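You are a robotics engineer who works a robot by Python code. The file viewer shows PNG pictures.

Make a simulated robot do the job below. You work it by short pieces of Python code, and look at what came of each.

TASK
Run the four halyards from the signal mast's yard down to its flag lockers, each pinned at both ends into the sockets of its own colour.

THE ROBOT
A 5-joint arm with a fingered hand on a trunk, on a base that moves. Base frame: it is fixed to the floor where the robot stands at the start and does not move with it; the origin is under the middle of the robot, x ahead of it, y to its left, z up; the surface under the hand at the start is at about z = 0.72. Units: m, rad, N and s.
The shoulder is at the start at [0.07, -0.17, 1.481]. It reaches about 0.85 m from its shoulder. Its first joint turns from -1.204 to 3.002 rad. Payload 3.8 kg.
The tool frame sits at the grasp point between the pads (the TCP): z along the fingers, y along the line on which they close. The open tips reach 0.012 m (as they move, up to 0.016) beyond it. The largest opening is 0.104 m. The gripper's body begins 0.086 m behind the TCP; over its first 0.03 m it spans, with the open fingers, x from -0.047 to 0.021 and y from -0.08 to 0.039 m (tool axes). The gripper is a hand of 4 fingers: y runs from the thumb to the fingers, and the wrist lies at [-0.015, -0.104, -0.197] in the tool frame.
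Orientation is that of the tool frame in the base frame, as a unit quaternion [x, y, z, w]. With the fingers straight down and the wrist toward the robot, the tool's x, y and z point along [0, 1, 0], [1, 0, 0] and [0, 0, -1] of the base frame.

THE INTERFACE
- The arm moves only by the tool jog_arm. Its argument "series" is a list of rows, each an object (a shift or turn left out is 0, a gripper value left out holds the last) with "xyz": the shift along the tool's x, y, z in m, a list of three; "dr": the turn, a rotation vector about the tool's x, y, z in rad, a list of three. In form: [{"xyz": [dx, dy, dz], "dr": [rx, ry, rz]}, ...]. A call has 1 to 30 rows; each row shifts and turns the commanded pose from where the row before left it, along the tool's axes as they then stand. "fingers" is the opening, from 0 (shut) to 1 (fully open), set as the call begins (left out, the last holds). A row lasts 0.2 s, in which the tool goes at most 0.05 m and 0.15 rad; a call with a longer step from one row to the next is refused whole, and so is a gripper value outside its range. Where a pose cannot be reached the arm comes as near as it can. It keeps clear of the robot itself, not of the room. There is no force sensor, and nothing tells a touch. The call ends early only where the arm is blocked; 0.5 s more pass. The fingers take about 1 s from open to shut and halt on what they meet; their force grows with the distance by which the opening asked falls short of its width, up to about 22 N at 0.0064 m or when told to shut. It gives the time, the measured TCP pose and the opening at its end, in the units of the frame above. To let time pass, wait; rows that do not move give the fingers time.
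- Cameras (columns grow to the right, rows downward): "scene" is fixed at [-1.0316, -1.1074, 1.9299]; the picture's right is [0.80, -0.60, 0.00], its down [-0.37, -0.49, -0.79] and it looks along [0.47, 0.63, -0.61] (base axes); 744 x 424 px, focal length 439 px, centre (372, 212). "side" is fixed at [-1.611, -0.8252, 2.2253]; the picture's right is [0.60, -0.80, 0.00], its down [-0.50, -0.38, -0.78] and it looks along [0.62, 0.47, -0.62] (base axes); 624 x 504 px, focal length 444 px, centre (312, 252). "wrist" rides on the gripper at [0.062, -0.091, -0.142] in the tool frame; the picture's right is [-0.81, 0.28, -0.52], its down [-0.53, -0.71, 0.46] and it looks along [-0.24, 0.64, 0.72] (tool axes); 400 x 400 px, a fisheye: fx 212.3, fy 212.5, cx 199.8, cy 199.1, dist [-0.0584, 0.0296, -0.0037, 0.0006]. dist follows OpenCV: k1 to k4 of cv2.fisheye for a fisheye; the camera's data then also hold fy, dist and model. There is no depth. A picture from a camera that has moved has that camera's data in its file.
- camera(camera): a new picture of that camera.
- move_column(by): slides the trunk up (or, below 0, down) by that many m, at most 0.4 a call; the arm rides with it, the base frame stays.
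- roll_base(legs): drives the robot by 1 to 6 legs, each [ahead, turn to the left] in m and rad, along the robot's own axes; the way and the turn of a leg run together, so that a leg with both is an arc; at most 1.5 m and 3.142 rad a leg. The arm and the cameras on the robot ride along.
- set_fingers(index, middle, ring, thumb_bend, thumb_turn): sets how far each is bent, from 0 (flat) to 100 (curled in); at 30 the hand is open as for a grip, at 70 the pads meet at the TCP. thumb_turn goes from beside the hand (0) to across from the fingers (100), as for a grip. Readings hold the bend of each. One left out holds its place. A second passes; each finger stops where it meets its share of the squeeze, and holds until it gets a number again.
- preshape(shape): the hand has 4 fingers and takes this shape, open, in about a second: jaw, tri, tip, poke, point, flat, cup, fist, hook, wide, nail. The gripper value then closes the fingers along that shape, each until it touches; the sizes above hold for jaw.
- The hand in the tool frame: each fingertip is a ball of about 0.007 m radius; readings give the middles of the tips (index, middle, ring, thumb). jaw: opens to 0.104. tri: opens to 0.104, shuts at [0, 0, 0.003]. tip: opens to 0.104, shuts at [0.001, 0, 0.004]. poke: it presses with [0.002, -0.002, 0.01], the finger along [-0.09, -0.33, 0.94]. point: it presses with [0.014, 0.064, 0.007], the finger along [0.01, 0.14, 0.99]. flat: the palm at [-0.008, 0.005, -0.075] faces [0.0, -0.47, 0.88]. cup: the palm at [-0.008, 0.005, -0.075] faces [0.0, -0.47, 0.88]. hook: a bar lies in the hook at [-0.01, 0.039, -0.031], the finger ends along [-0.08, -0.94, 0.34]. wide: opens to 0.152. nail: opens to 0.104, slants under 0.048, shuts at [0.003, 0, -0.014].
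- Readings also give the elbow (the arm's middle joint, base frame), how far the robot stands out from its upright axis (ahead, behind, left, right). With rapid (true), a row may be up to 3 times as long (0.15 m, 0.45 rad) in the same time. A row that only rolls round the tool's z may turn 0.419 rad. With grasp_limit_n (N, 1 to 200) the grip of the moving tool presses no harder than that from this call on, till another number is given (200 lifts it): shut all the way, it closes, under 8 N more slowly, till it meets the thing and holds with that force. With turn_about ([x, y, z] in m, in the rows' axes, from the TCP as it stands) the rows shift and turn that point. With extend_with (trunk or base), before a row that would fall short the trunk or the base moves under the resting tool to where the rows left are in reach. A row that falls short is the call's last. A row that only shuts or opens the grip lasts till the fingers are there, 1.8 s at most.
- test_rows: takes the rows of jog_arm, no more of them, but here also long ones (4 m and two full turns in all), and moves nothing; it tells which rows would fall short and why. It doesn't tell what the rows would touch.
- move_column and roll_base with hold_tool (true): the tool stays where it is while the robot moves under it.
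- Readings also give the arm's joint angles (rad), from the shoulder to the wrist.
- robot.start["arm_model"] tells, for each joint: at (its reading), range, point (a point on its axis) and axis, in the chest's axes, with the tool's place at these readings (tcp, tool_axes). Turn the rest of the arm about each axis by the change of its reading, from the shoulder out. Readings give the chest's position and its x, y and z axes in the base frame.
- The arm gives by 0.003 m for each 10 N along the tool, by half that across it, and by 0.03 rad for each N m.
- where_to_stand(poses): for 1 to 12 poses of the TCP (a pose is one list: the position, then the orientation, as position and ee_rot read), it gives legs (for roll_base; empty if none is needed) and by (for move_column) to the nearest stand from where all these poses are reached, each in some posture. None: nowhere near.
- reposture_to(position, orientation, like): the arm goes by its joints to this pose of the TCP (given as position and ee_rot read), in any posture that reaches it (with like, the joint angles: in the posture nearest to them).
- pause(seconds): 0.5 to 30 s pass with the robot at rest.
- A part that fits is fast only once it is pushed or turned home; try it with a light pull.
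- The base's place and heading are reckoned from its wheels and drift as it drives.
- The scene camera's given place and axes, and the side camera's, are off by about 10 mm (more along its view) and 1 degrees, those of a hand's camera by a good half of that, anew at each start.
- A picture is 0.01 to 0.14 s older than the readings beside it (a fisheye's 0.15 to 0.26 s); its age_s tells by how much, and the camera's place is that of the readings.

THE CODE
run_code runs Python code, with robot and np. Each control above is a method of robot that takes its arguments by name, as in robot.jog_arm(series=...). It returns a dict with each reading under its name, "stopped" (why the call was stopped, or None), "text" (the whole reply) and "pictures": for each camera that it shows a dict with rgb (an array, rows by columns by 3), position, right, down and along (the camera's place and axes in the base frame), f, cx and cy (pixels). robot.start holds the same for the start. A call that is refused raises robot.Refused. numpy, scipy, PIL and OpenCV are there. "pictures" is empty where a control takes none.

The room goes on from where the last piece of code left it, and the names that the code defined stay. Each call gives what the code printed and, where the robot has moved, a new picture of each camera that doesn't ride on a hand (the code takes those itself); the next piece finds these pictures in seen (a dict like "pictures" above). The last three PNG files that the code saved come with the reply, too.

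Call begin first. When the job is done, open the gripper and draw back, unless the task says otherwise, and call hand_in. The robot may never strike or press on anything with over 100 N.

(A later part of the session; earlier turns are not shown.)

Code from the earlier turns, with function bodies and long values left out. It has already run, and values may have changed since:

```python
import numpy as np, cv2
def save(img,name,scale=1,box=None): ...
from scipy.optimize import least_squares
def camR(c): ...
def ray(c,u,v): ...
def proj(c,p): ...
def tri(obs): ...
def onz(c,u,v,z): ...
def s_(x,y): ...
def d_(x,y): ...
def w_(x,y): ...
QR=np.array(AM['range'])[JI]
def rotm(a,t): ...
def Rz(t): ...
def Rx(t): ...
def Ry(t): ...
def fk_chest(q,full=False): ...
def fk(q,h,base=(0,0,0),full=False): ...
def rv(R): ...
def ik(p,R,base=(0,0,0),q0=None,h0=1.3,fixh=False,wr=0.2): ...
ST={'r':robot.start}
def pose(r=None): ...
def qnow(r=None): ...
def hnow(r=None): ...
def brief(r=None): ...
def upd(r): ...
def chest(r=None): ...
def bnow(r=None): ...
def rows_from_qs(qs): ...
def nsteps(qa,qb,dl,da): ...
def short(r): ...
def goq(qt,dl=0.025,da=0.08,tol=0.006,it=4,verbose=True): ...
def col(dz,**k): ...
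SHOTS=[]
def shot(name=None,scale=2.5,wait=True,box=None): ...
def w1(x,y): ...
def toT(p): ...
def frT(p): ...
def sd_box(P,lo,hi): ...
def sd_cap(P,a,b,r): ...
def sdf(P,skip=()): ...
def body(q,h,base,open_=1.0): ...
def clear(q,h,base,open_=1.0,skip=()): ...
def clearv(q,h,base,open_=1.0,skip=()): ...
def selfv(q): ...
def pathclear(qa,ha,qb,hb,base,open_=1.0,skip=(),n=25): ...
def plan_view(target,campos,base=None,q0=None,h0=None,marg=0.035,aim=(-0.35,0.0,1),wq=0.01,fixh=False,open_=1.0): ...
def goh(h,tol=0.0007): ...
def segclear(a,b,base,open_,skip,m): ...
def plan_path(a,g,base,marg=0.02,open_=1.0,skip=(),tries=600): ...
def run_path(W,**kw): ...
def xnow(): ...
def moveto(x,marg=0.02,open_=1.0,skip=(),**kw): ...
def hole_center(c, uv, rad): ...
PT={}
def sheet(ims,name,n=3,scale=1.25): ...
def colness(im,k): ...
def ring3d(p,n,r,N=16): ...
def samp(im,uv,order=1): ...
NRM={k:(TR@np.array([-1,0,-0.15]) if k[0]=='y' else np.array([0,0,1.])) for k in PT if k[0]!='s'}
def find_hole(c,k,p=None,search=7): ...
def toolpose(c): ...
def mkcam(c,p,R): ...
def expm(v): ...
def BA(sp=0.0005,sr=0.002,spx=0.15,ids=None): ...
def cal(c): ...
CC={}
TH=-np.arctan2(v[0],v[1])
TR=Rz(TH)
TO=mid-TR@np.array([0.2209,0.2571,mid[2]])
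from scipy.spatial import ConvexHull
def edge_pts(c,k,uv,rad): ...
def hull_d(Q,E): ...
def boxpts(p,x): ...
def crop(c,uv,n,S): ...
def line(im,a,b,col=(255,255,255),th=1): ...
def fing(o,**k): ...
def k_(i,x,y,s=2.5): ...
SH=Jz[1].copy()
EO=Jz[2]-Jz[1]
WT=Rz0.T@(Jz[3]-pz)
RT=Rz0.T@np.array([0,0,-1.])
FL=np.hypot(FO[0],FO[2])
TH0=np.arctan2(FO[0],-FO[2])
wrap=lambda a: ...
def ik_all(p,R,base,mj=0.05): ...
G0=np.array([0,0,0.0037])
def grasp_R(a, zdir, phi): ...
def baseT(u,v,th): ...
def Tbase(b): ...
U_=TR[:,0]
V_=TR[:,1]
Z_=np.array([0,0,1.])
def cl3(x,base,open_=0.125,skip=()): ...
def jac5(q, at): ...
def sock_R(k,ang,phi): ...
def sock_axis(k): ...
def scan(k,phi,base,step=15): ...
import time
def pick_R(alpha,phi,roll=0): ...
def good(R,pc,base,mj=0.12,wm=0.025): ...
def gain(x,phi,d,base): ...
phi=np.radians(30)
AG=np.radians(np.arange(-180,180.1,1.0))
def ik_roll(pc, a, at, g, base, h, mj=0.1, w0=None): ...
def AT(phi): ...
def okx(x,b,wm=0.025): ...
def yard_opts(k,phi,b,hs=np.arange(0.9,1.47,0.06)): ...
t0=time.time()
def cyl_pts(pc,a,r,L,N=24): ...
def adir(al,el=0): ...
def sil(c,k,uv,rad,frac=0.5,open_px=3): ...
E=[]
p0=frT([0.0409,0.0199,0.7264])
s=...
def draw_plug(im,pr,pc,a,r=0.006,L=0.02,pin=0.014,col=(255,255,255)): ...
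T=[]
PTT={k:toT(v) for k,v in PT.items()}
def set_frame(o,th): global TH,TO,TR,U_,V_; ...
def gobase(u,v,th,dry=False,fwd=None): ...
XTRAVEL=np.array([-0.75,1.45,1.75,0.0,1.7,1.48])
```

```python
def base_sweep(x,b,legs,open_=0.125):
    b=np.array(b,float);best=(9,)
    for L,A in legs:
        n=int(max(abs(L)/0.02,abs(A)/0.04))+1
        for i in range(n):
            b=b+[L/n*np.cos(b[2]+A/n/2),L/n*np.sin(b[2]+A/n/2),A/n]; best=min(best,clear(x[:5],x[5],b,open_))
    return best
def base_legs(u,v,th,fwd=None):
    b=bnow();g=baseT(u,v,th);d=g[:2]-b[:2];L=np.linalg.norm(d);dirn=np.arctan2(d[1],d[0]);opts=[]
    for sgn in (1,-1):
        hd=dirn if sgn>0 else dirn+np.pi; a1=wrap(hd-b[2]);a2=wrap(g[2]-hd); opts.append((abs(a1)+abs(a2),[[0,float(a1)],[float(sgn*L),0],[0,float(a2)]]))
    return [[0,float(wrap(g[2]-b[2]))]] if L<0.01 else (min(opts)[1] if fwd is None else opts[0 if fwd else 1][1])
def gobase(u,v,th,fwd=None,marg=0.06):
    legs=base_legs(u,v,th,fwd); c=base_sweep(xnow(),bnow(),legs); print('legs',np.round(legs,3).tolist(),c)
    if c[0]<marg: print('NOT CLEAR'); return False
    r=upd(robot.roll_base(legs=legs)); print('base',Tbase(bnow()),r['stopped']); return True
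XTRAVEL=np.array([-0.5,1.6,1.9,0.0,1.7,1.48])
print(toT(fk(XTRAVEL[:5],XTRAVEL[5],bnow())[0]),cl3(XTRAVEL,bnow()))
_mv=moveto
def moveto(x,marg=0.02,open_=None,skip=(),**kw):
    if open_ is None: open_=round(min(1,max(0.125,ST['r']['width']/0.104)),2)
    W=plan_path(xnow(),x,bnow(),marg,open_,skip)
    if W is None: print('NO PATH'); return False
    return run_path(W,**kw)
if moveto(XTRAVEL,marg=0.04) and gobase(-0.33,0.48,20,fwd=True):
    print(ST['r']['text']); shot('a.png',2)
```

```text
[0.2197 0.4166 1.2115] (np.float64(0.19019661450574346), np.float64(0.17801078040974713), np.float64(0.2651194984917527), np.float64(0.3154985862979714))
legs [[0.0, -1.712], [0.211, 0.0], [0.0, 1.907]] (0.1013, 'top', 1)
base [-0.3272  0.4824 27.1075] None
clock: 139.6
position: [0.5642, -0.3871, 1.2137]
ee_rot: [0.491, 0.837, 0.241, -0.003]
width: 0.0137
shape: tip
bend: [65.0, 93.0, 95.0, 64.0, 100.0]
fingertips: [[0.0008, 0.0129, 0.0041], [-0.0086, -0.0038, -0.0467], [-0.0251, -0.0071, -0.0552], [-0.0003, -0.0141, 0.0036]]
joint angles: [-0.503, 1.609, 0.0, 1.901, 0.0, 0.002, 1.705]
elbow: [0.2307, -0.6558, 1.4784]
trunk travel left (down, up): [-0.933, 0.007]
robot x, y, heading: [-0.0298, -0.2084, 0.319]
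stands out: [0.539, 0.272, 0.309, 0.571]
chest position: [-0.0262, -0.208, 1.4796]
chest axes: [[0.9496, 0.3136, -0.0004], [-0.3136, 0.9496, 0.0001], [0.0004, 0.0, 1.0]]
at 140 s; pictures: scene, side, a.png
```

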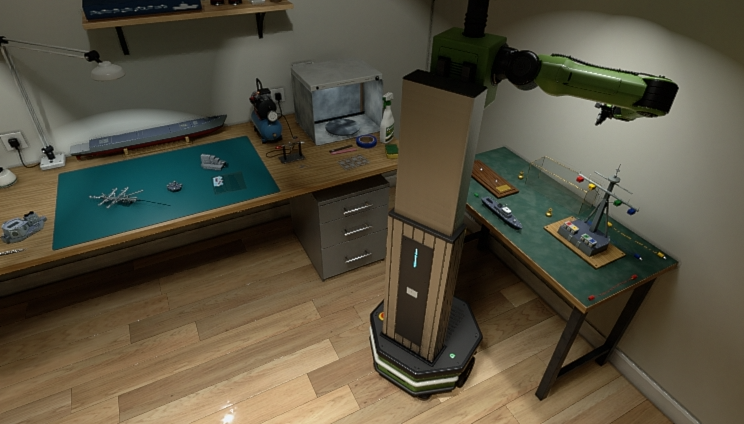

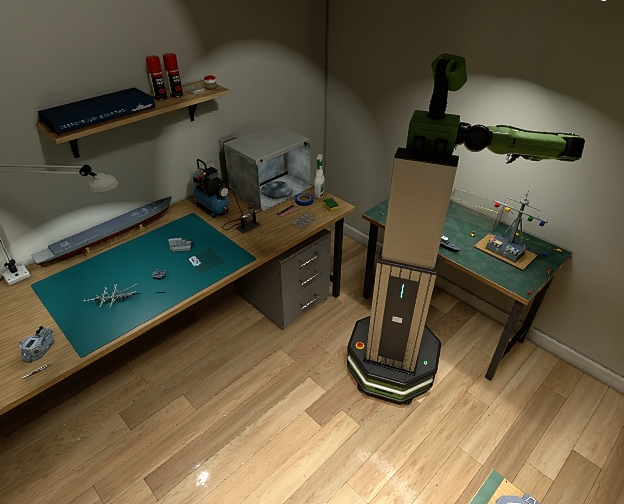

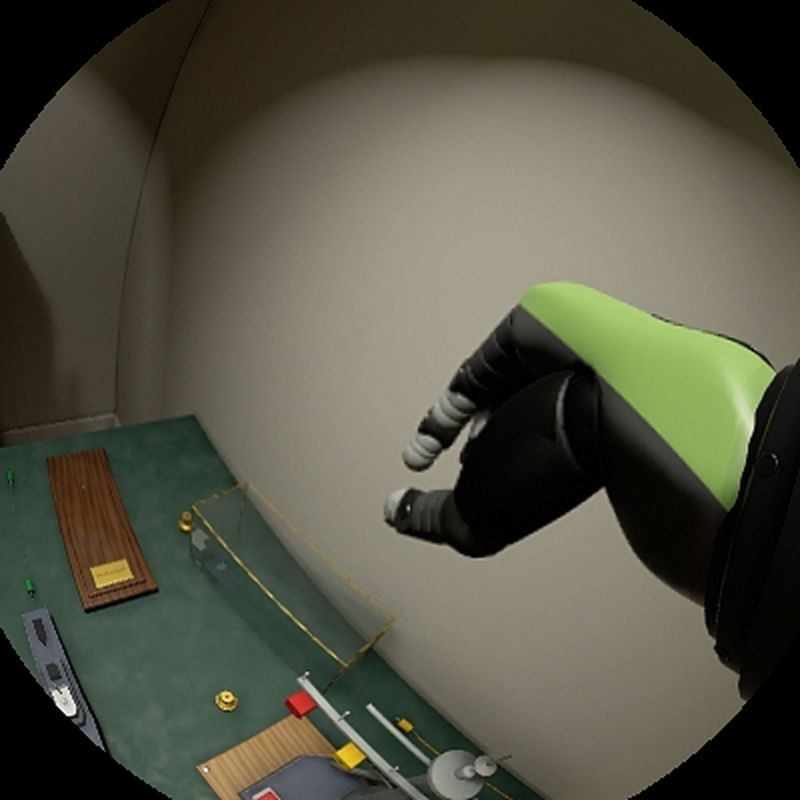

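```python
SKIPH=set()
def hole_obs(c,search=4):
    o={}
    for k in NRM:
        if k in SKIPH: continue
        d=c['position']-PT[k]
        if d@NRM[k]/np.linalg.norm(d)<0.3: continue
        r=find_hole(c,k,search=search)
        if r is not None and r[1]>0.45: o[k]=r[0]
    return o
def coarse(c,rng_=0.03,ra=0.05):
    cn={k:cv2.GaussianBlur(np.clip(colness(c['rgb'],k)/(c['rgb'].max(2)+20.0)-0.25,0,0.4),(0,0),1.5) for k in 'RYGB'}
    piv=frT([0.24,0.257,0]);best=(-1,)
    g=np.arange(-rng_,rng_+1e-6,0.002); D=np.stack(np.meshgrid(g,g,[0]),-1).reshape(-1,3)
    for a in np.arange(-ra,ra+1e-6,0.01):
        sc=np.zeros(len(D))
        for k in NRM:
            Pn=(ring3d(PT[k],NRM[k],0.0055,4)-piv)@Rz(a).T+piv; uv=proj(c,Pn[None]+D[:,None]); sc+=samp(cn[k[1]],uv).mean(1)*((uv>0)&(uv<399)).all((1,2))
        j=sc.argmax()
        if sc[j]>best[0]: best=(sc[j],a,D[j])
    _,a,d=best; print('coarse',best); set_frame(Rz(a)@(TO-piv)+piv+d,TH+a)
def reloc(shots,wide=False,dz=True):
    cs=[cal(s) for s in shots]
    if wide: coarse(cs[0])
    for it in range(2):
        ob=[hole_obs(c,5 if it==0 else 2) for c in cs]; piv=frT([0.24,0.257,0.87]); n=len(cs)
        def f(x):
            res=[]
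            for j,(c,o) in enumerate(zip(cs,ob)):
                if not o: continue
                e=x[4+6*j:10+6*j]; Pn=(np.array([PT[k] for k in o])-piv)@Rz(x[3]).T+piv+x[:3]
                Pn=(Pn-c['position']-e[:3])@expm(e[3:])+c['position']
                res.append((proj(c,Pn)-np.array(list(o.values()))).ravel()/0.12)
            E=x[4:].reshape(-1,6)
            return np.r_[np.concatenate(res),(E[:,:3]/0.0006).ravel(),(E[:,3:]/0.0012).ravel(),x[2]/(0.002 if dz else 1e-5),x[[0,1,3]]/0.05]
        s=least_squares(f,np.zeros(4+6*n),x_scale=1e-3,loss='soft_l1',f_scale=2); x=s.x; m=2*sum(len(o) for o in ob)
        set_frame(Rz(x[3])@(TO-piv)+piv+x[:3],TH+x[3])
        print('reloc',[list(o) for o in ob],'shift',x[:4],'rms',round(np.sqrt(np.mean(s.fun[:m]**2))*0.12,3))
    print('base now',Tbase(bnow()),'TO',TO)
x=plan_view(frT([0.24,0.26,0.87]),frT([0.02,0.26,1.03]),aim=(-0.3,-0.3,1),q0=[-0.5,1.3,1.7,-0.2,2.0],marg=0.08,wq=0.03,open_=0.125)
if moveto(x,marg=0.06):
    c=shot('a.png',2); reloc([c],wide=True)
```

```text
view q [-0.758   0.9997  1.6328 -0.0928  0.9086  1.44  ] cam [0.0158 0.2213 1.0219] tcp [0.1482 0.2097 0.9057] dist 0.274 aimerr 22 (0.0801, 'byG', 26)
  goq: [('out of reach, approached as far as the arm can', "row 7 (row 7: the arm can't take that pose from this posture; short by 0.012 m and 0.017 rad)")] None
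coarse (np.float64(1.4775222686150344), np.float64(-0.019999999999999997), array([-0.006,  0.   ,  0.   ]))
reloc [['yY']] shift [ 0.0006  0.0002  0.     -0.    ] rms 0.0
reloc [['yY']] shift [ 0.  0.  0. -0.] rms 0.0
base now [-0.3281  0.4718 28.177 ] TO [ 0.2134 -0.7291  0.    ]
at 149 s; pictures: scene, side, a.png
```

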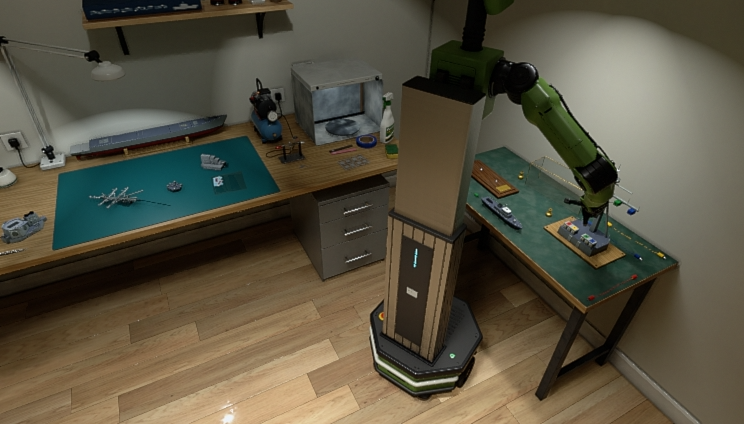

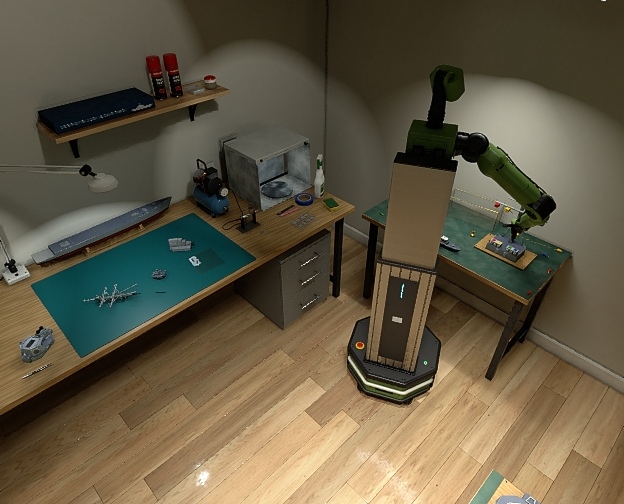

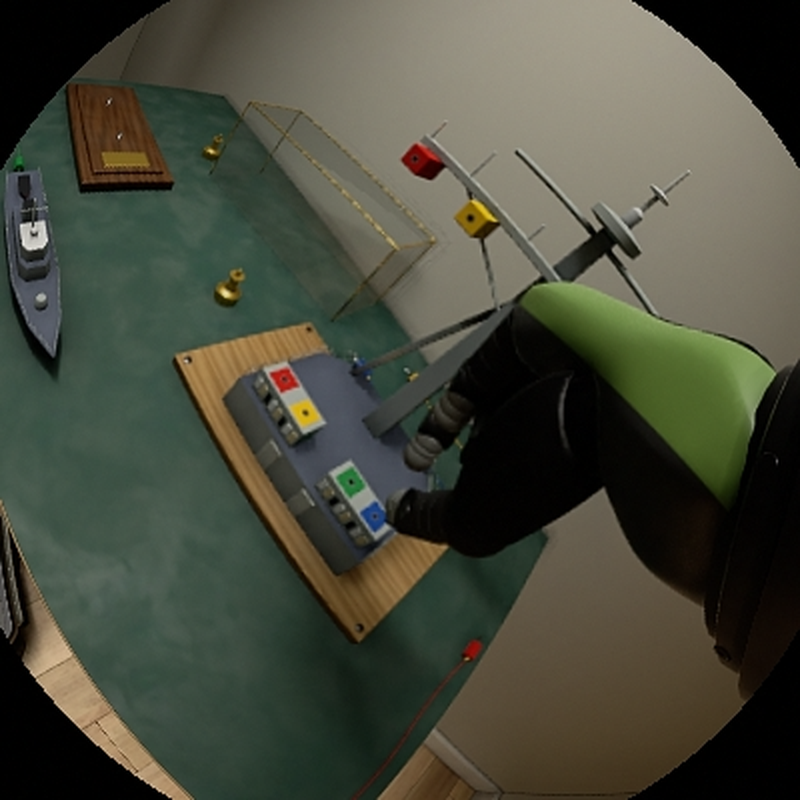

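```python
def hole_obs(c,search=4,thr=0.3):
    o={}
    for k in NRM:
        if k in SKIPH: continue
        d=c['position']-PT[k]
        if d@NRM[k]/np.linalg.norm(d)<0.3: continue
        r=find_hole(c,k,search=search)
        if r is not None and r[1]>thr: o[k]=r[0]
    return o
c1=SHOTS[-1]; reloc([c1])
x=plan_view(frT([0.24,0.26,0.87]),frT([0.07,0.24,0.98]),aim=(-0.35,-0.3,1),q0=[-0.7,1.3,1.7,-0.2,2.2],marg=0.04,wq=0.03,open_=0.125)
if moveto(x,marg=0.03):
    c2=shot('a.png',2); reloc([c1,c2])
for ph in (20,25,30):
    print(ph,[(x.round(2),np.round(cl3(x,bnow()),3)) for x in good(pick_R(0,np.radians(ph)),frT([0.2737,0.0208,0.7275]),bnow())],[x.round(2) for x in good(pick_R(180,np.radians(ph)),frT([0.0403,0.02,0.7275]),bnow())])
    for k in ('lR','lY','lG','lB'): print('  ',k,[(a,x.round(2).tolist()) for a in (0,35) for x in good(sock_R(k,a,np.radians(ph)),PT[k]+0.012*Z_,bnow())])
```

```text
reloc [['yR', 'yY', 'lR', 'lY', 'lG', 'lB']] shift [ 0.0002 -0.0008  0.0001  0.0173] rms 0.042
reloc [['yR', 'yY', 'lR', 'lY', 'lG', 'lB']] shift [0. 0. 0. 0.] rms 0.042
base now [-0.3246  0.4824 27.1854] TO [ 0.2173 -0.7347  0.0002]
view q [-0.7338  0.8517  1.6265 -0.264   2.1734  1.3686] cam [0.0753 0.2369 0.9838] tcp [0.1363 0.2334 0.8181] dist 0.201 aimerr 3 (0.0516, 'lockR', 4)
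reloc [['yR', 'yY', 'lR', 'lY', 'lG', 'lB'], ['yY', 'yG', 'lR', 'lY', 'lG', 'lB']] shift [ 0.0003  0.0006 -0.0003  0.003 ] rms 0.07
reloc [['yR', 'yY', 'lR', 'lY', 'lG', 'lB'], ['yY', 'yG', 'lR', 'lY', 'lG', 'lB']] shift [-0.  0. -0.  0.] rms 0.07
base now [-0.3223  0.4831 27.0135] TO [ 0.2182 -0.735  -0.0001]
20 [(array([ 0.09,  0.73,  0.69, -0.79,  2.09,  1.32]), array([0.001, 0.019, 0.032, 0.219]))] []
   lR [(0, [-0.53, 0.69, 1.57, 0.31, -0.75, 1.29]), (35, [-0.7, 1.28, 1.57, 0.83, -0.49, 1.17])]
   lY [(0, [-0.52, 0.7, 1.45, 0.43, -0.73, 1.31]), (35, [-0.71, 1.27, 1.46, 0.93, -0.5, 1.18])]
   lG [(0, [-0.5, 0.75, 1.22, 0.64, -0.69, 1.32]), (35, [-0.71, 1.26, 1.25, 1.14, -0.5, 1.18])]
   lB [(0, [-0.49, 0.77, 1.11, 0.74, -0.66, 1.33]), (35, [-0.7, 1.27, 1.15, 1.25, -0.5, 1.18])]
25 [(array([-0.04,  0.76,  0.88, -0.82,  2.23,  1.31]), array([0.001, 0.016, 0.049, 0.229]))] []
   lR [(0, [-0.57, 0.78, 1.67, 0.2, -0.62, 1.28]), (35, [-0.72, 1.34, 1.59, 0.78, -0.41, 1.17])]
   lY [(0, [-0.57, 0.78, 1.55, 0.32, -0.61, 1.29]), (35, [-0.74, 1.32, 1.49, 0.88, -0.43, 1.18])]
   lG [(0, [-0.55, 0.81, 1.32, 0.54, -0.58, 1.31]), (35, [-0.75, 1.32, 1.28, 1.09, -0.44, 1.18])]
   lB [(0, [-0.55, 0.83, 1.21, 0.64, -0.56, 1.32]), (35, [-0.75, 1.32, 1.18, 1.2, -0.44, 1.18])]
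30 [(array([-0.18,  0.82,  1.06, -0.86,  2.39,  1.28]), array([0.001, 0.012, 0.05 , 0.243]))] []
   lR [(0, [-0.61, 0.88, 1.76, 0.1, -0.47, 1.26]), (35, [-0.75, 1.4, 1.61, 0.74, -0.33, 1.18])]
   lY [(0, [-0.61, 0.88, 1.64, 0.23, -0.48, 1.28]), (35, [-0.77, 1.39, 1.51, 0.84, -0.35, 1.18])]
   lG [(0, [-0.61, 0.89, 1.41, 0.45, -0.46, 1.3]), (35, [-0.78, 1.37, 1.31, 1.05, -0.38, 1.19])]
   lB [(0, [-0.6, 0.91, 1.3, 0.56, -0.45, 1.31]), (35, [-0.79, 1.37, 1.2, 1.15, -0.38, 1.18])]
at 155 s; pictures: scene, side, a.png
```

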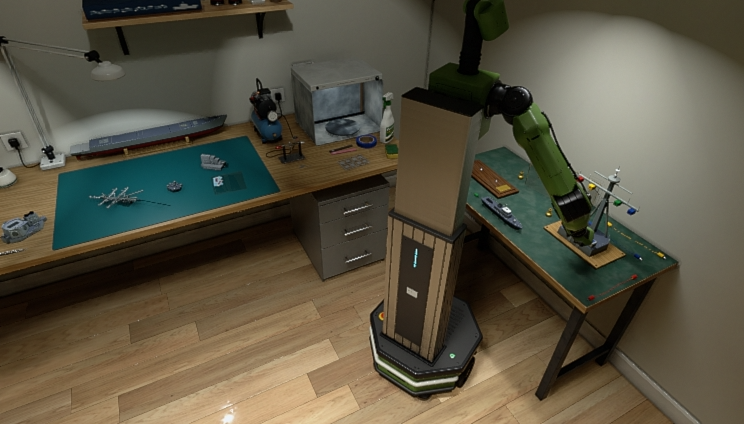

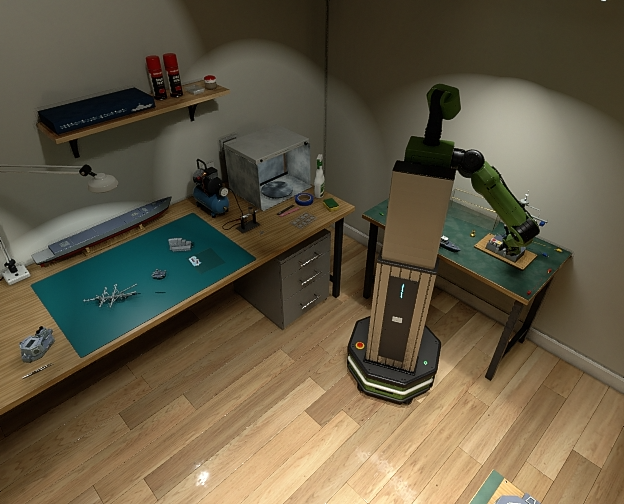

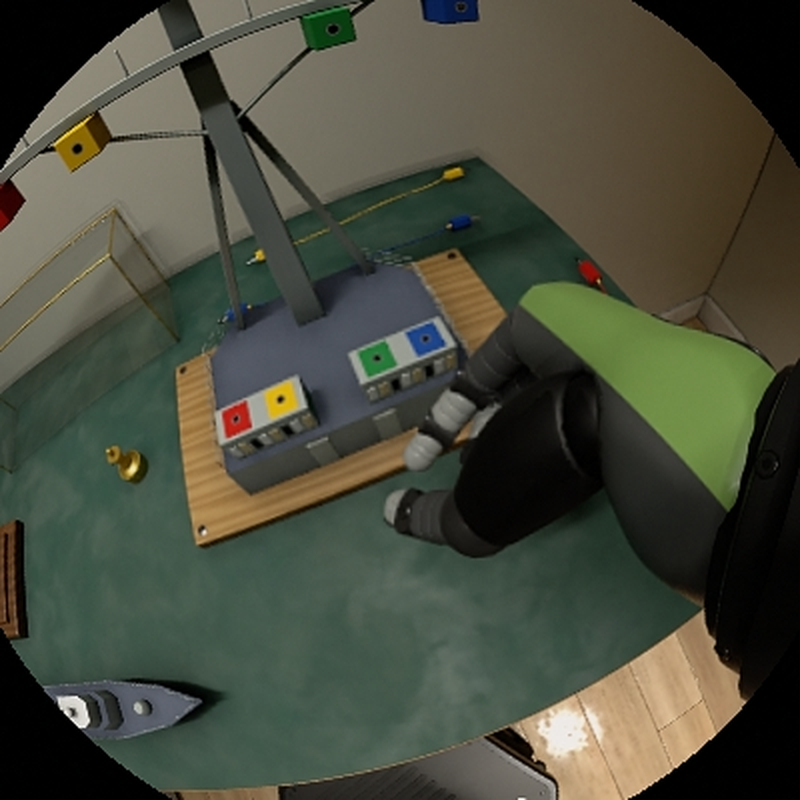

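```python
PR,PL,PIN=0.006,0.020,0.014
ZP=0.7274
def relq(dq,dl=0.01,da=0.04,**k):
    q=qnow(); n=min(30,nsteps(q,q+dq,dl,da)); r=upd(robot.jog_arm(series=rows_from_qs(np.linspace(q,q+dq,n+1)),**k))
    if short(r) or r['stopped']: print('  relq:',short(r),r['stopped'])
    return r
def solve_rel(dp,dr=np.zeros(3),g=G0,Wr=None,wh=0.05,wq=0.002,q=None):
    # joint and trunk change for a shift dp of tool point g and a turn dr (base axes)
    q=qnow() if q is None else q; b=bnow(); p0,R0=fk(q,0,b); P0=p0+R0@g; Rt=expm(dr)@R0
    Wr=0.05*np.eye(3) if Wr is None else Wr
    def f(x):
        p,R=fk(q+x[:5],x[5],b); return np.r_[p+R@g-P0-dp,Wr@rv(R@Rt.T),wq*x[:5],wh*x[5]]
    lo=np.r_[np.minimum(QR[:,0]+0.02-q,-1e-4),-1];hi=np.r_[np.maximum(QR[:,1]-0.02-q,1e-4),1]
    s=least_squares(f,np.zeros(6),x_scale=0.01,bounds=(lo,hi),xtol=1e-12,ftol=1e-12,gtol=1e-14)
    p,R=fk(q+s.x[:5],s.x[5],b)
    return s.x,s.fun[:3],rv(R@Rt.T)
def fit_table_plug(cs,k,p0,al0,z=None,show=None,occl=True):
    E=[(c,sil(c,k,proj(c,p0),0.03*212/np.linalg.norm(p0-c['position']))) for c in cs]
    def P(x): return np.array([x[0],x[1],x[3] if z is None else z])
    c,e=E[-1]; p0=onz(c,*e.mean(0),ZP)
    s=least_squares(lambda x:np.concatenate([hull_d(proj(c,cyl_pts(P(x),adir(x[2]),0.0059,0.0193)),e) for c,e in E]),[p0[0],p0[1],np.radians(al0),ZP],loss='cauchy',f_scale=0.3,x_scale=[.002,.002,.1,.002])
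    p=P(s.x); print('plug',toT(p),'alpha',round(np.degrees(s.x[2]),1),'res',round(np.median(np.abs(s.fun)),2))
    if show:
        T=[]
        for c,e in E:
            im,pr=crop(c,proj(c,p),45,5); draw_plug(im,pr,p,adir(s.x[2])); T.append(im)
        sheet(T,show,len(T),1)
    return p,np.degrees(s.x[2])
PHI=np.radians(28)
pr2=frT([0.2737,0.0208,ZP])
xg=good(pick_R(0,PHI),pr2,bnow())[0]; print(xg)
fing(0.3)
for dz in (0.02,0.04,0.06,0.1): print(dz,cl3(xg+[0,0,0,0,0,dz],bnow(),0.3))
if moveto(xg+[0,0,0,0,0,0.05],marg=0.025):
    c=shot('a.png',2); p,al=fit_table_plug([cal(c)],'R',pr2,0,z=ZP,show='b.png')
```

```text
[-0.1262  0.7961  0.9895 -0.8398  2.3241  1.2898]
0.02 (np.float64(0.020566085307488557), np.float64(0.03348140452738434), np.float64(0.03002337457339778), np.float64(0.23677047636817516))
0.04 (np.float64(0.040539248075494305), np.float64(0.05344252673074857), np.float64(0.01168116997340609), np.float64(0.23677047636817516))
0.06 (np.float64(0.06052829892709458), np.float64(0.05408701375661501), np.float64(-0.0029629067462783494), np.float64(0.23677047636817516))
0.1 (np.float64(0.06911589007427943), np.float64(0.043704942412785844), np.float64(-0.0007832768335683457), np.float64(0.23677047636817516))
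plug [ 0.2843 -0.0049  0.7275] alpha 18.3 res 7.94
at 163 s; pictures: scene, side, a.png, b.png
```

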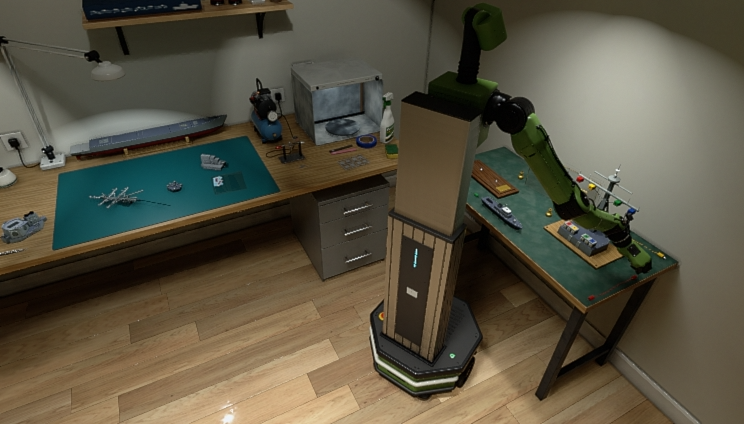

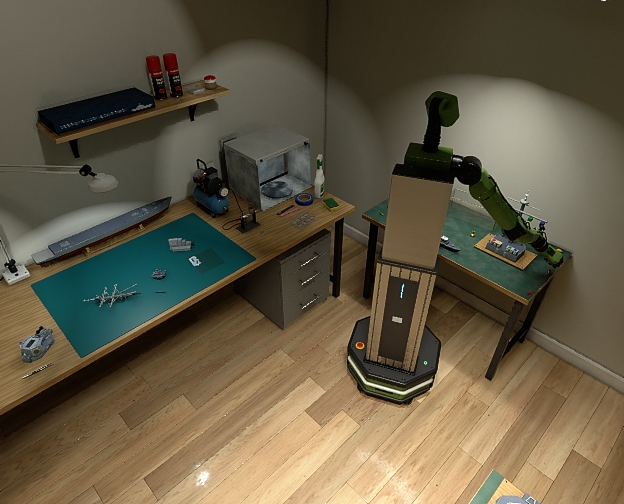

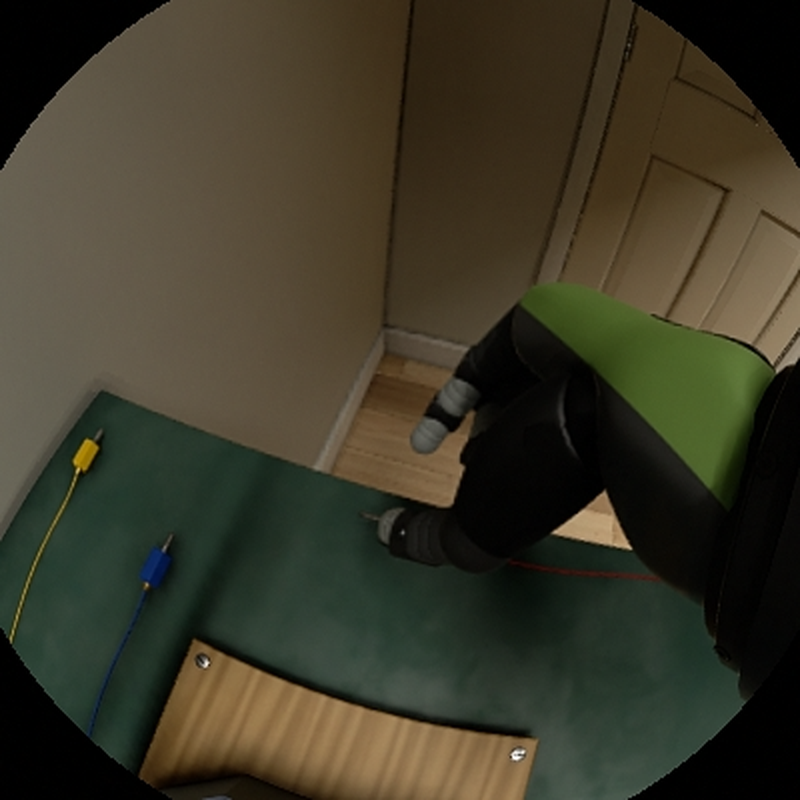

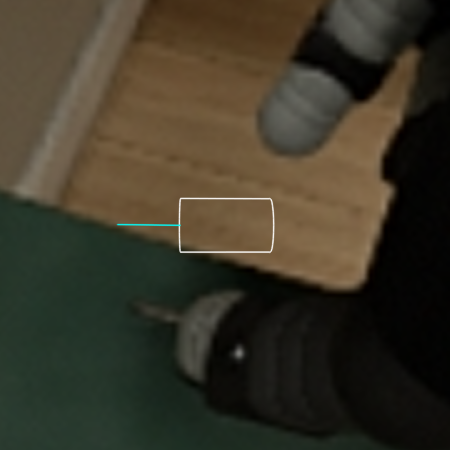

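```python
def colmap(im,k):
    im=im.astype(float); r,g,b=im[...,0],im[...,1],im[...,2]
    return {'R':r-1.9*np.maximum(g,b),'Y':np.minimum(r*0.9,g)-2.0*b,'G':g-1.25*np.maximum(r*1.4,b),'B':b-1.25*np.maximum(r*1.4,g)}[k]
def sil(c,k,uv,rad,frac=0.5,open_px=3):
    cn=np.maximum(colness(c['rgb'],k),0); gate=cv2.dilate((colmap(c['rgb'],k)>6).astype(np.uint8),np.ones((5,5),np.uint8)); cn=cn*gate
    S=4;n=int(rad);u0,v0=int(uv[0])-n,int(uv[1])-n
    M=np.array([[S,0,-S*u0],[0,S,-S*v0]],float); cr=cv2.warpAffine(cn,M,(2*n*S,2*n*S),flags=cv2.INTER_CUBIC)
    if cr.max()<10: return None
    top=np.percentile(cr[cr>0.4*cr.max()],40); th=frac*top
    m=(cr>th).astype(np.uint8); m=cv2.morphologyEx(m,cv2.MORPH_OPEN,cv2.getStructuringElement(cv2.MORPH_ELLIPSE,(open_px*S+1,open_px*S+1)))
    cs,_=cv2.findContours(m,cv2.RETR_EXTERNAL,cv2.CHAIN_APPROX_NONE)
    if not cs: return None
    q=max(cs,key=lambda q:cv2.pointPolygonTest(q,(float(n*S),float(n*S)),True))
    return q[::3,0,:]/S+[u0,v0]
def moveto(x,marg=0.02,open_=None,skip=(),wm=0.02,**kw):
    if open_ is None: open_=round(min(1,max(0.125,ST['r']['width']/0.104)),2)
    c=cl3(np.array(x),bnow(),open_,skip)
    if c[2]<wm or min(c[:2])<0.003: print('GOAL TOO CLOSE',c); return False
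    W=plan_path(xnow(),x,bnow(),marg,open_,skip)
    if W is None: print('NO PATH'); return False
    return run_path(W,**kw)
col(-0.035)
c=shot('a.png',2); p,al=fit_table_plug([cal(c)],'R',pr2,0,z=ZP,show='b.png')
def gpos(c=None):
    p,R=toolpose(c) if c is not None else pose(); return p+R@G0,R
gp,R=gpos(c); print(toT(gp),TR.T@R@AT(PHI),TR.T@R[:,1],c['tips'])
p,al=fit_table_plug([CC[4],CC[5]],'R',np.array([0.4961,-0.7536,0.727]),0,show='c.png') if False else (p,al)
```

```text
plug [0.2756 0.0221 0.7275] alpha -2.6 res 0.35
[0.2751 0.0207 0.7419] [ 1.     -0.0028  0.0003] [-0.0028 -1.      0.0011] [[ 0.      0.0223  0.0035]
 [-0.0086 -0.0038 -0.0467]
 [-0.0251 -0.0071 -0.0552]
 [-0.0001 -0.0231  0.0032]]
at 165 s; pictures: scene, side, a.png, b.png
```

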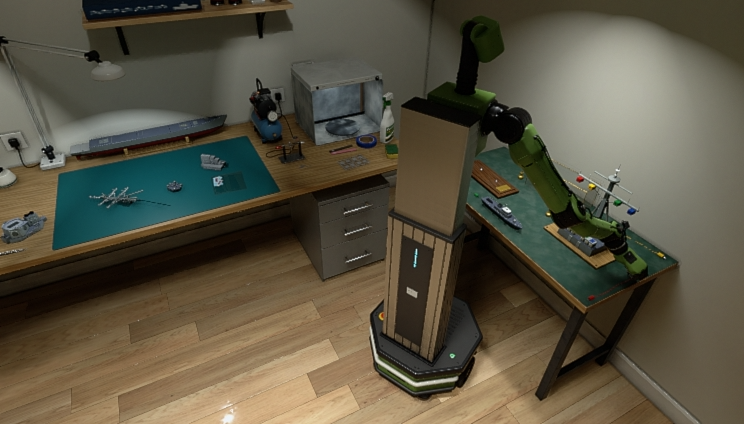

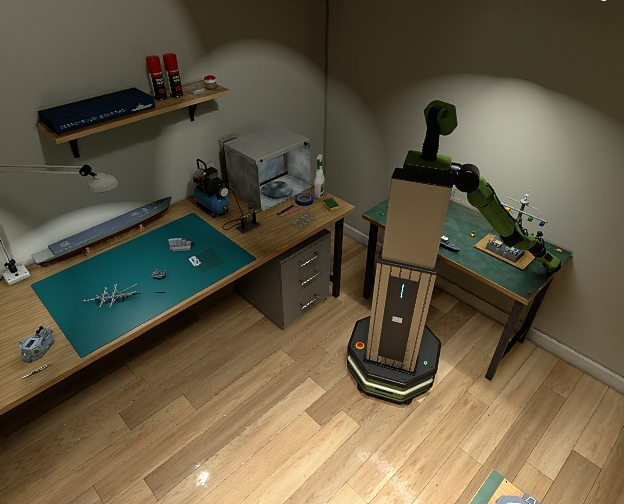

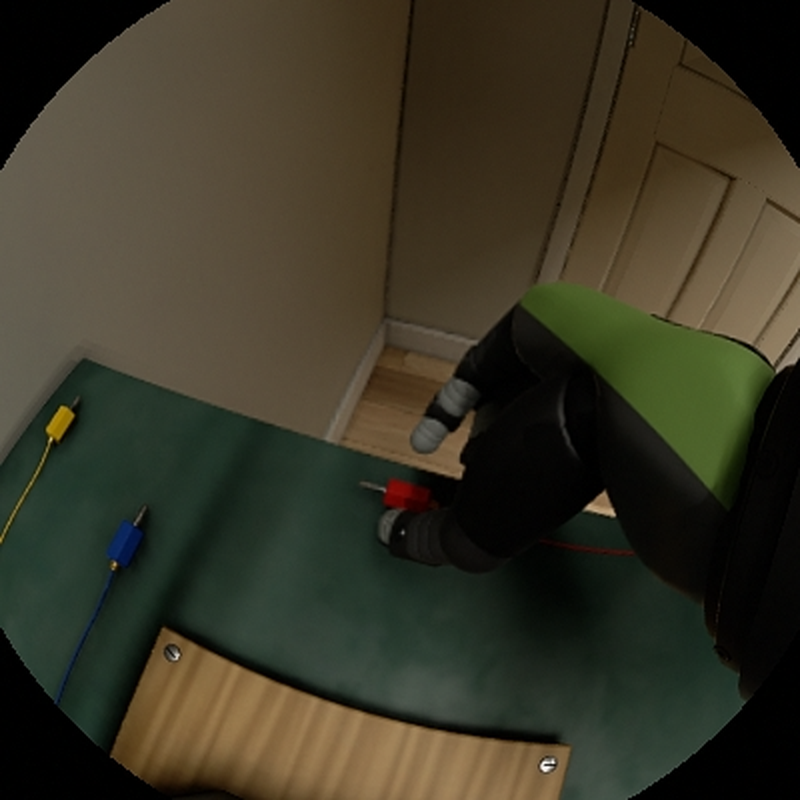

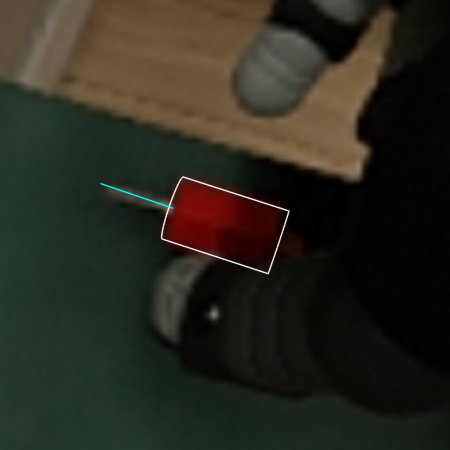

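```python
cA=cal(c)
col(-0.012)
c=shot(); p,al=fit_table_plug([cal(c)],'R',pr2,0,z=ZP,show='b.png')
gp,R=gpos(c); print(toT(gp),toT(gpos()[0]),c['tips'],hnow())
```

```text
plug [0.2757 0.0214 0.7275] alpha -0.8 res 0.33
[0.275  0.0212 0.7316] [0.273  0.0209 0.7309] [[ 0.      0.0223  0.0035]
 [-0.0086 -0.0038 -0.0467]
 [-0.0251 -0.0071 -0.0552]
 [-0.0001 -0.0231  0.0032]] 1.2952
at 166 s; pictures: scene, side, b.png
```

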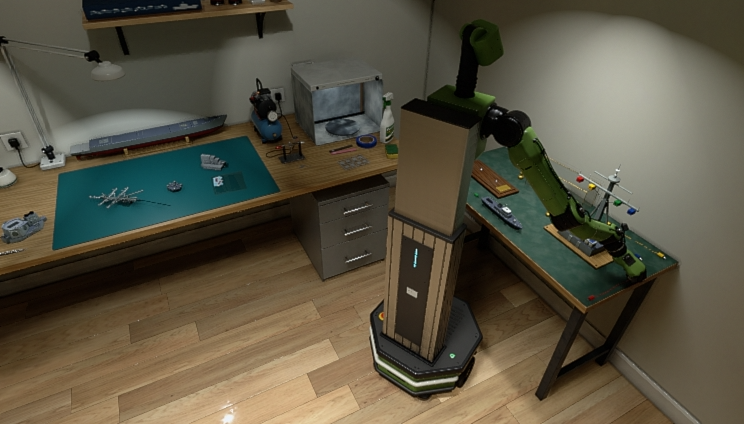

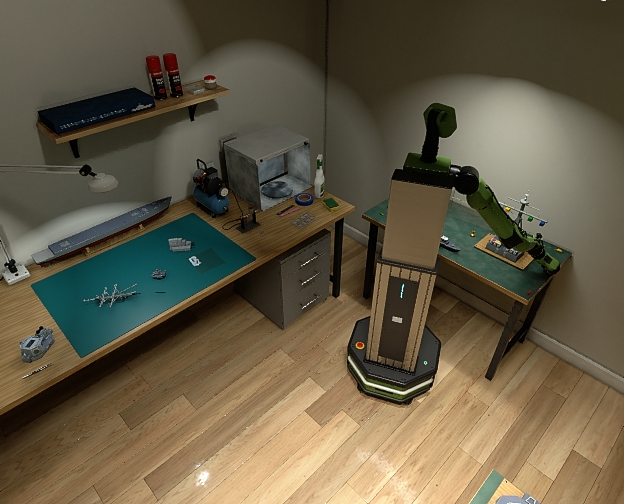

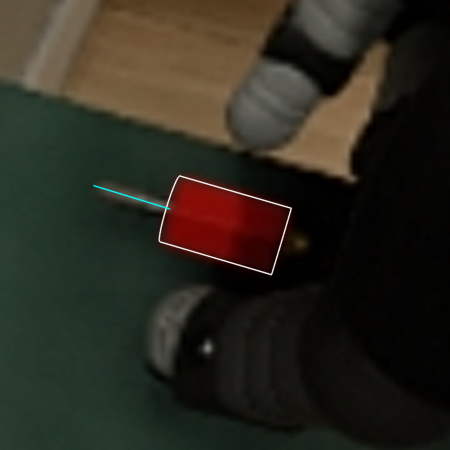

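```python
col(-0.0025)
c=shot(); gp,R=gpos(c); print(toT(gp),toT(gpos()[0]),c['tips'][[0,3]],hnow())
def handcrop(c,n=45,S=5):
    cc=cal(c);p,R=toolpose(c); return crop(cc,proj(cc,p+R@np.array([0.006,0,0.006])),n,S)
T=[handcrop(c)[0]]
r=fing(0,grasp_limit_n=6); print(r['text'])
c=shot(); T.append(handcrop(c)[0]); print(c['tips'][[0,3]],ST['r']['width'])
sheet(T,'a.png',2,1)
```

```text
[0.2735 0.0213 0.7304] [0.2729 0.0191 0.7294] [[ 0.      0.0223  0.0035]
 [ 0.001  -0.0231  0.0033]] 1.291
clock: 167.9
position: [0.4903, -0.7544, 0.7323]
ee_rot: [0.967, -0.075, 0.242, 0.018]
width: 0.0146
shape: tip
bend: [63.0, 93.0, 95.0, 63.0, 100.0]
fingertips: [[0.0002, 0.0147, 0.0039], [-0.0091, -0.004, -0.0475], [-0.0251, -0.0071, -0.0552], [0.001, -0.0183, 0.0039]]
joint angles: [-0.124, 0.796, 0.0, 0.993, 0.0, -0.843, 2.327]
elbow: [0.1694, -0.5777, 1.0535]
joints allow a turn about the tool's z of: [0.0, 0.0]
trunk travel left (down, up): [-0.743, 0.197]
robot x, y, heading: [-0.0298, -0.2084, 0.317]
stands out: [0.367, 0.272, 0.309, 0.715]
chest position: [-0.0276, -0.2066, 1.2917]
chest axes: [[0.9499, 0.3125, 0.0008], [-0.3125, 0.9499, -0.0015], [-0.0012, 0.0011, 1.0]]
[[ 0.0003  0.0077  0.0053]
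 [ 0.0022 -0.0137  0.0055]] 0.0001
at 168 s; pictures: scene, side, a.png
```

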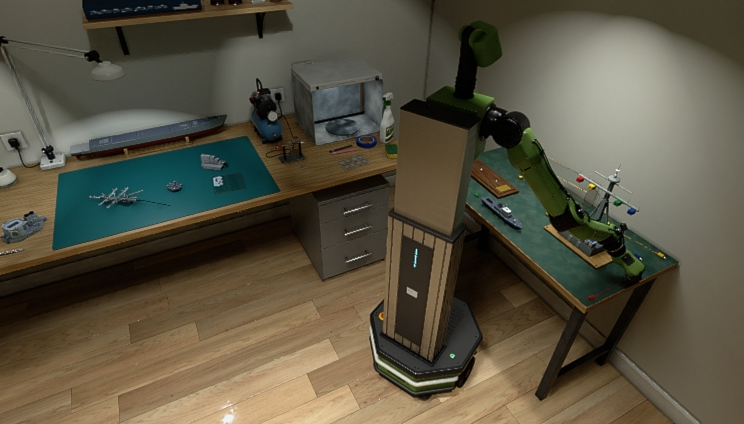

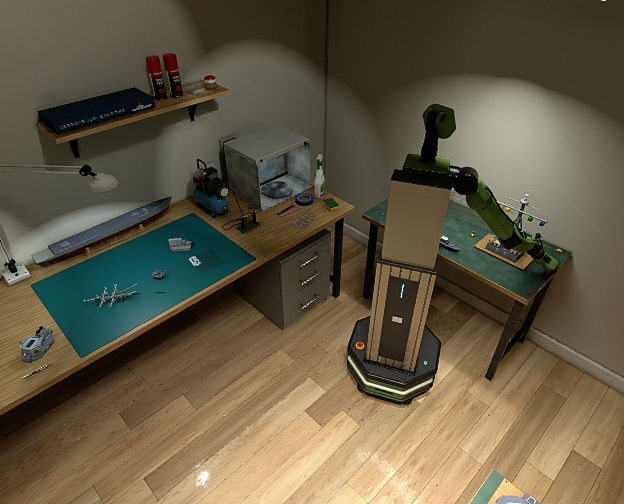

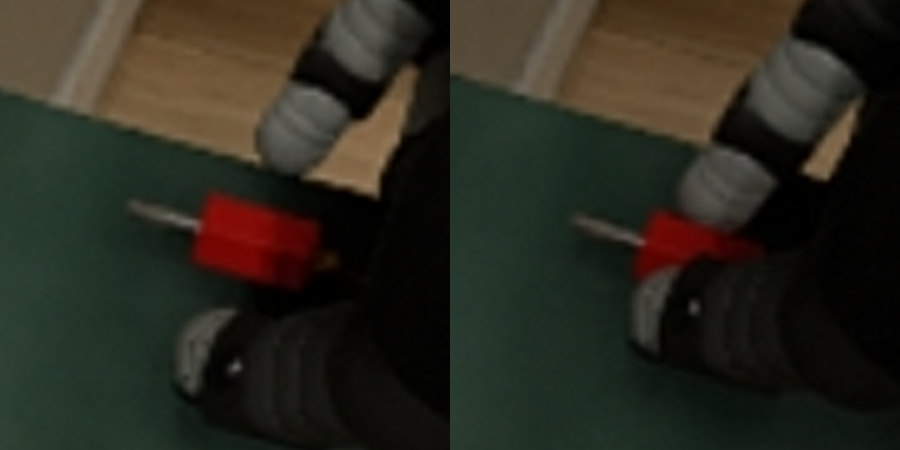

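```python
upd(robot.pause(seconds=1.0)); c=shot(); print(ST['r']['text'])
T=[handcrop(c,35,8)[0]]
def prism_pts(pc,a,side,N,r,L,roll=0):
    e1=side-a*(side@a);e1/=np.linalg.norm(e1);e2=np.cross(a,e1);t=roll+(np.arange(N)+0.5)*2*np.pi/N;rr=r/np.cos(np.pi/N)
    ring=rr*(np.cos(t)[:,None]*e1+np.sin(t)[:,None]*e2); return np.vstack([pc-a*L/2+ring,pc+a*L/2+ring])
p0=np.array([0.2673,-0.7223,0.7275])
p0=tri([k_(4,395,627),k_(3,660,858)])[0]
E=[(CC[i],sil(CC[i],'R',proj(CC[i],p0),0.03*212/np.linalg.norm(p0-CC[i]['position']),open_px=2)) for i in (4,3,6,9,10,11,8)]
for N in (4,6,8,24):
    s=least_squares(lambda x:np.concatenate([hull_d(proj(c_,prism_pts(x[:3],adir(x[3]),-Z_,N,x[4],x[5])),e) for c_,e in E]),[*p0,np.pi,0.005,0.02],loss='cauchy',f_scale=0.3,x_scale=[.002,.002,.002,.1,.001,.002])
    print(N,s.x,s.cost)
T.append(crop(CC[4],proj(CC[4],p0),35,8)[0])
sheet(T,'a.png',2,1)
```

```text
clock: 169.9
position: [0.4916, -0.7556, 0.7313]
ee_rot: [0.967, -0.076, 0.241, 0.019]
width: 0.006
shape: tip
bend: [69.0, 98.0, 100.0, 66.0, 100.0]
fingertips: [[0.0012, 0.0074, 0.0041], [-0.0091, -0.0043, -0.0544], [-0.0251, -0.0065, -0.0631], [0.0024, -0.0133, 0.0026]]
joint angles: [-0.124, 0.796, 0.0, 0.993, 0.0, -0.845, 2.327]
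elbow: [0.1694, -0.5777, 1.0535]
trunk travel left (down, up): [-0.743, 0.197]
robot x, y, heading: [-0.0298, -0.2084, 0.317]
stands out: [0.368, 0.272, 0.309, 0.711]
chest position: [-0.0271, -0.2074, 1.2913]
chest axes: [[0.95, 0.3123, 0.0001], [-0.3123, 0.95, -0.0004], [-0.0002, 0.0003, 1.0]]
4 [ 0.2661 -0.7212  0.7277  3.137   0.0043  0.0196] 8.195335434047715
6 [ 0.266  -0.7216  0.7273  3.1384  0.0056  0.0193] 8.960467678293167
8 [ 0.266  -0.7214  0.7274  3.1437  0.0055  0.0193] 9.558977265944298
24 [ 0.266  -0.7215  0.7273  3.1423  0.0059  0.0193] 8.61054252908261
at 170 s; pictures: scene, side, a.png
```

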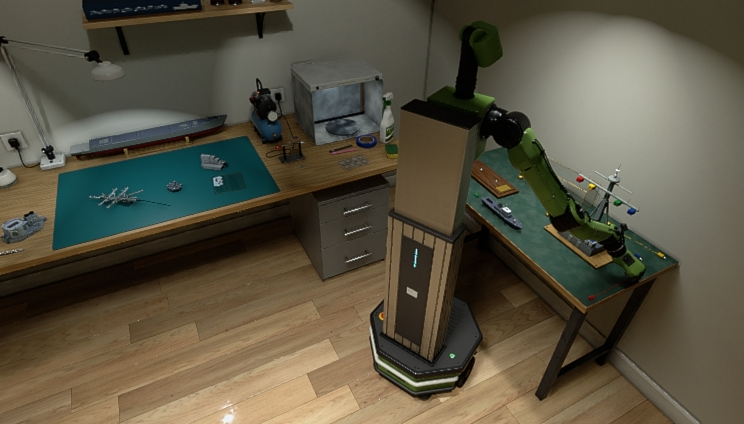

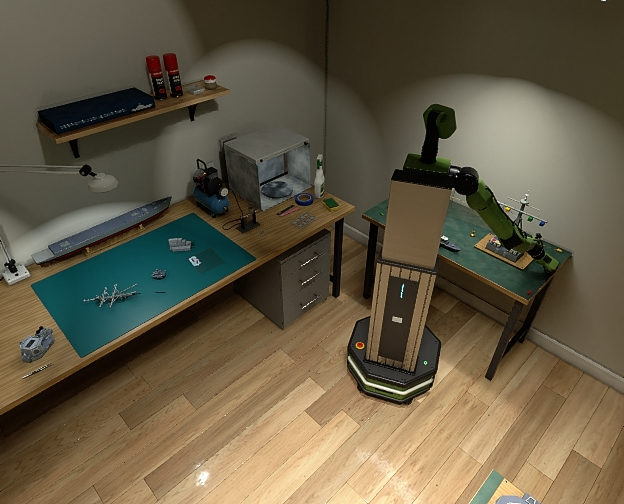

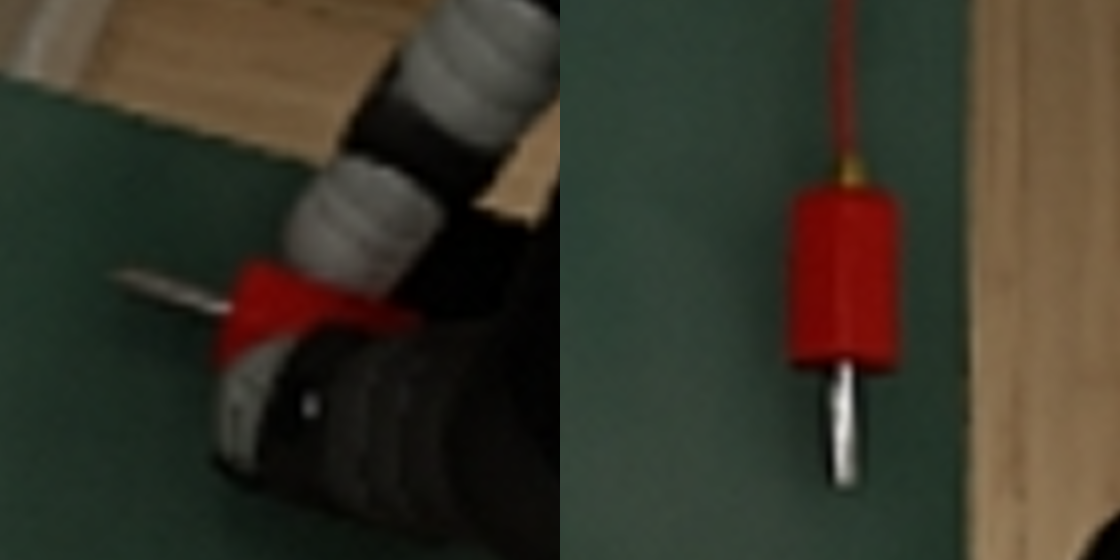

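```python
T=[handcrop(SHOTS[-1],35,6)[0]]
col(0.012); c=shot(); T.append(handcrop(c,35,6)[0]); print(ST['r']['width'],c['tips'][[0,3]],toT(gpos(c)[0]))
r=fing(0,grasp_limit_n=12); upd(robot.pause(seconds=1.0)); c=shot(); T.append(handcrop(c,35,6)[0]); print(ST['r']['width'],c['tips'][[0,3]])
sheet(T,'a.png',3,1)
```

```text
0.0001 [[ 0.0017  0.0034  0.0043]
 [ 0.     -0.0067  0.0028]] [0.2725 0.0218 0.7416]
0.0001 [[ 0.0025  0.0042  0.0042]
 [-0.0017 -0.005   0.0026]]
at 174 s; pictures: scene, side, a.png
```

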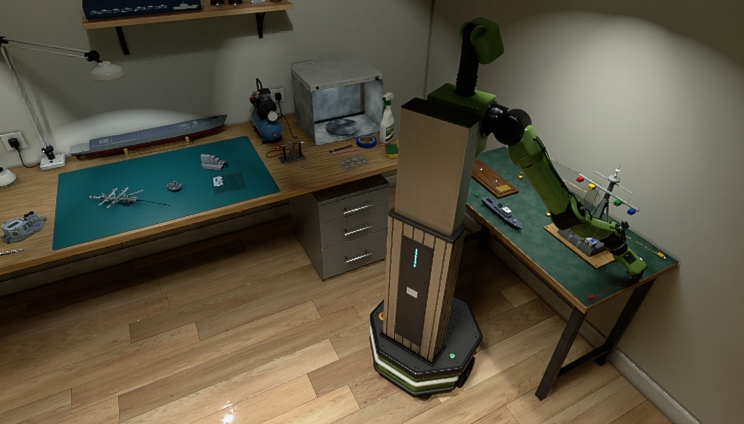

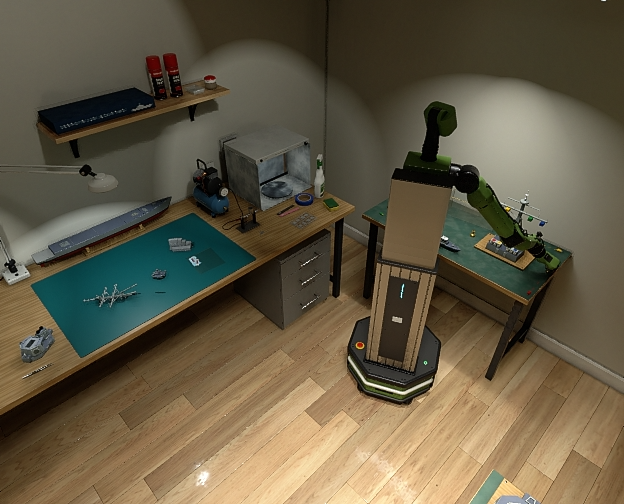

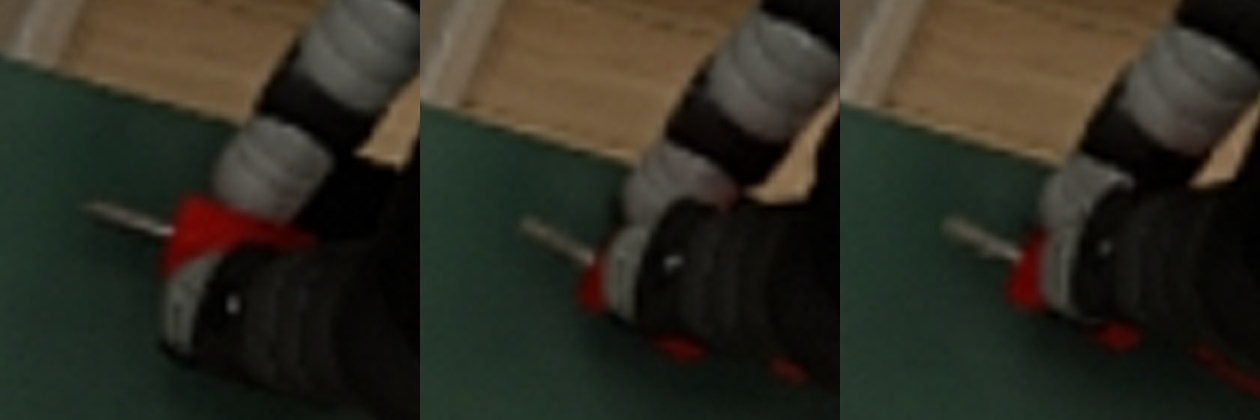

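```python
fing(0.3); c=shot(); cc=cal(c)
T=[handcrop(c,25,10)[0]]
for k,pp in (('B',[0.3897,0.0942,0.7265]),('Y',[0.4814,0.055,0.7265])):
    im=crop(cc,proj(cc,frT(pp)),25,10)[0]; T.append(im)
cc2=cal(SHOTS[-5]); T.append(crop(cc2,proj(cc2,frT([0.3897,0.0942,0.7265])),25,10)[0])
T=[np.clip(255*(t/255.)**0.6,0,255).astype(np.uint8) for t in T]
sheet(T,'a.png',2,1)
p,al=fit_table_plug([cc],'R',pr2,0,z=ZP); print(toT(gpos(c)[0]))
```

```text
plug [0.2719 0.0232 0.7275] alpha -10.6 res 0.33
[0.2725 0.0218 0.7416]
at 176 s; pictures: scene, side, a.png
```

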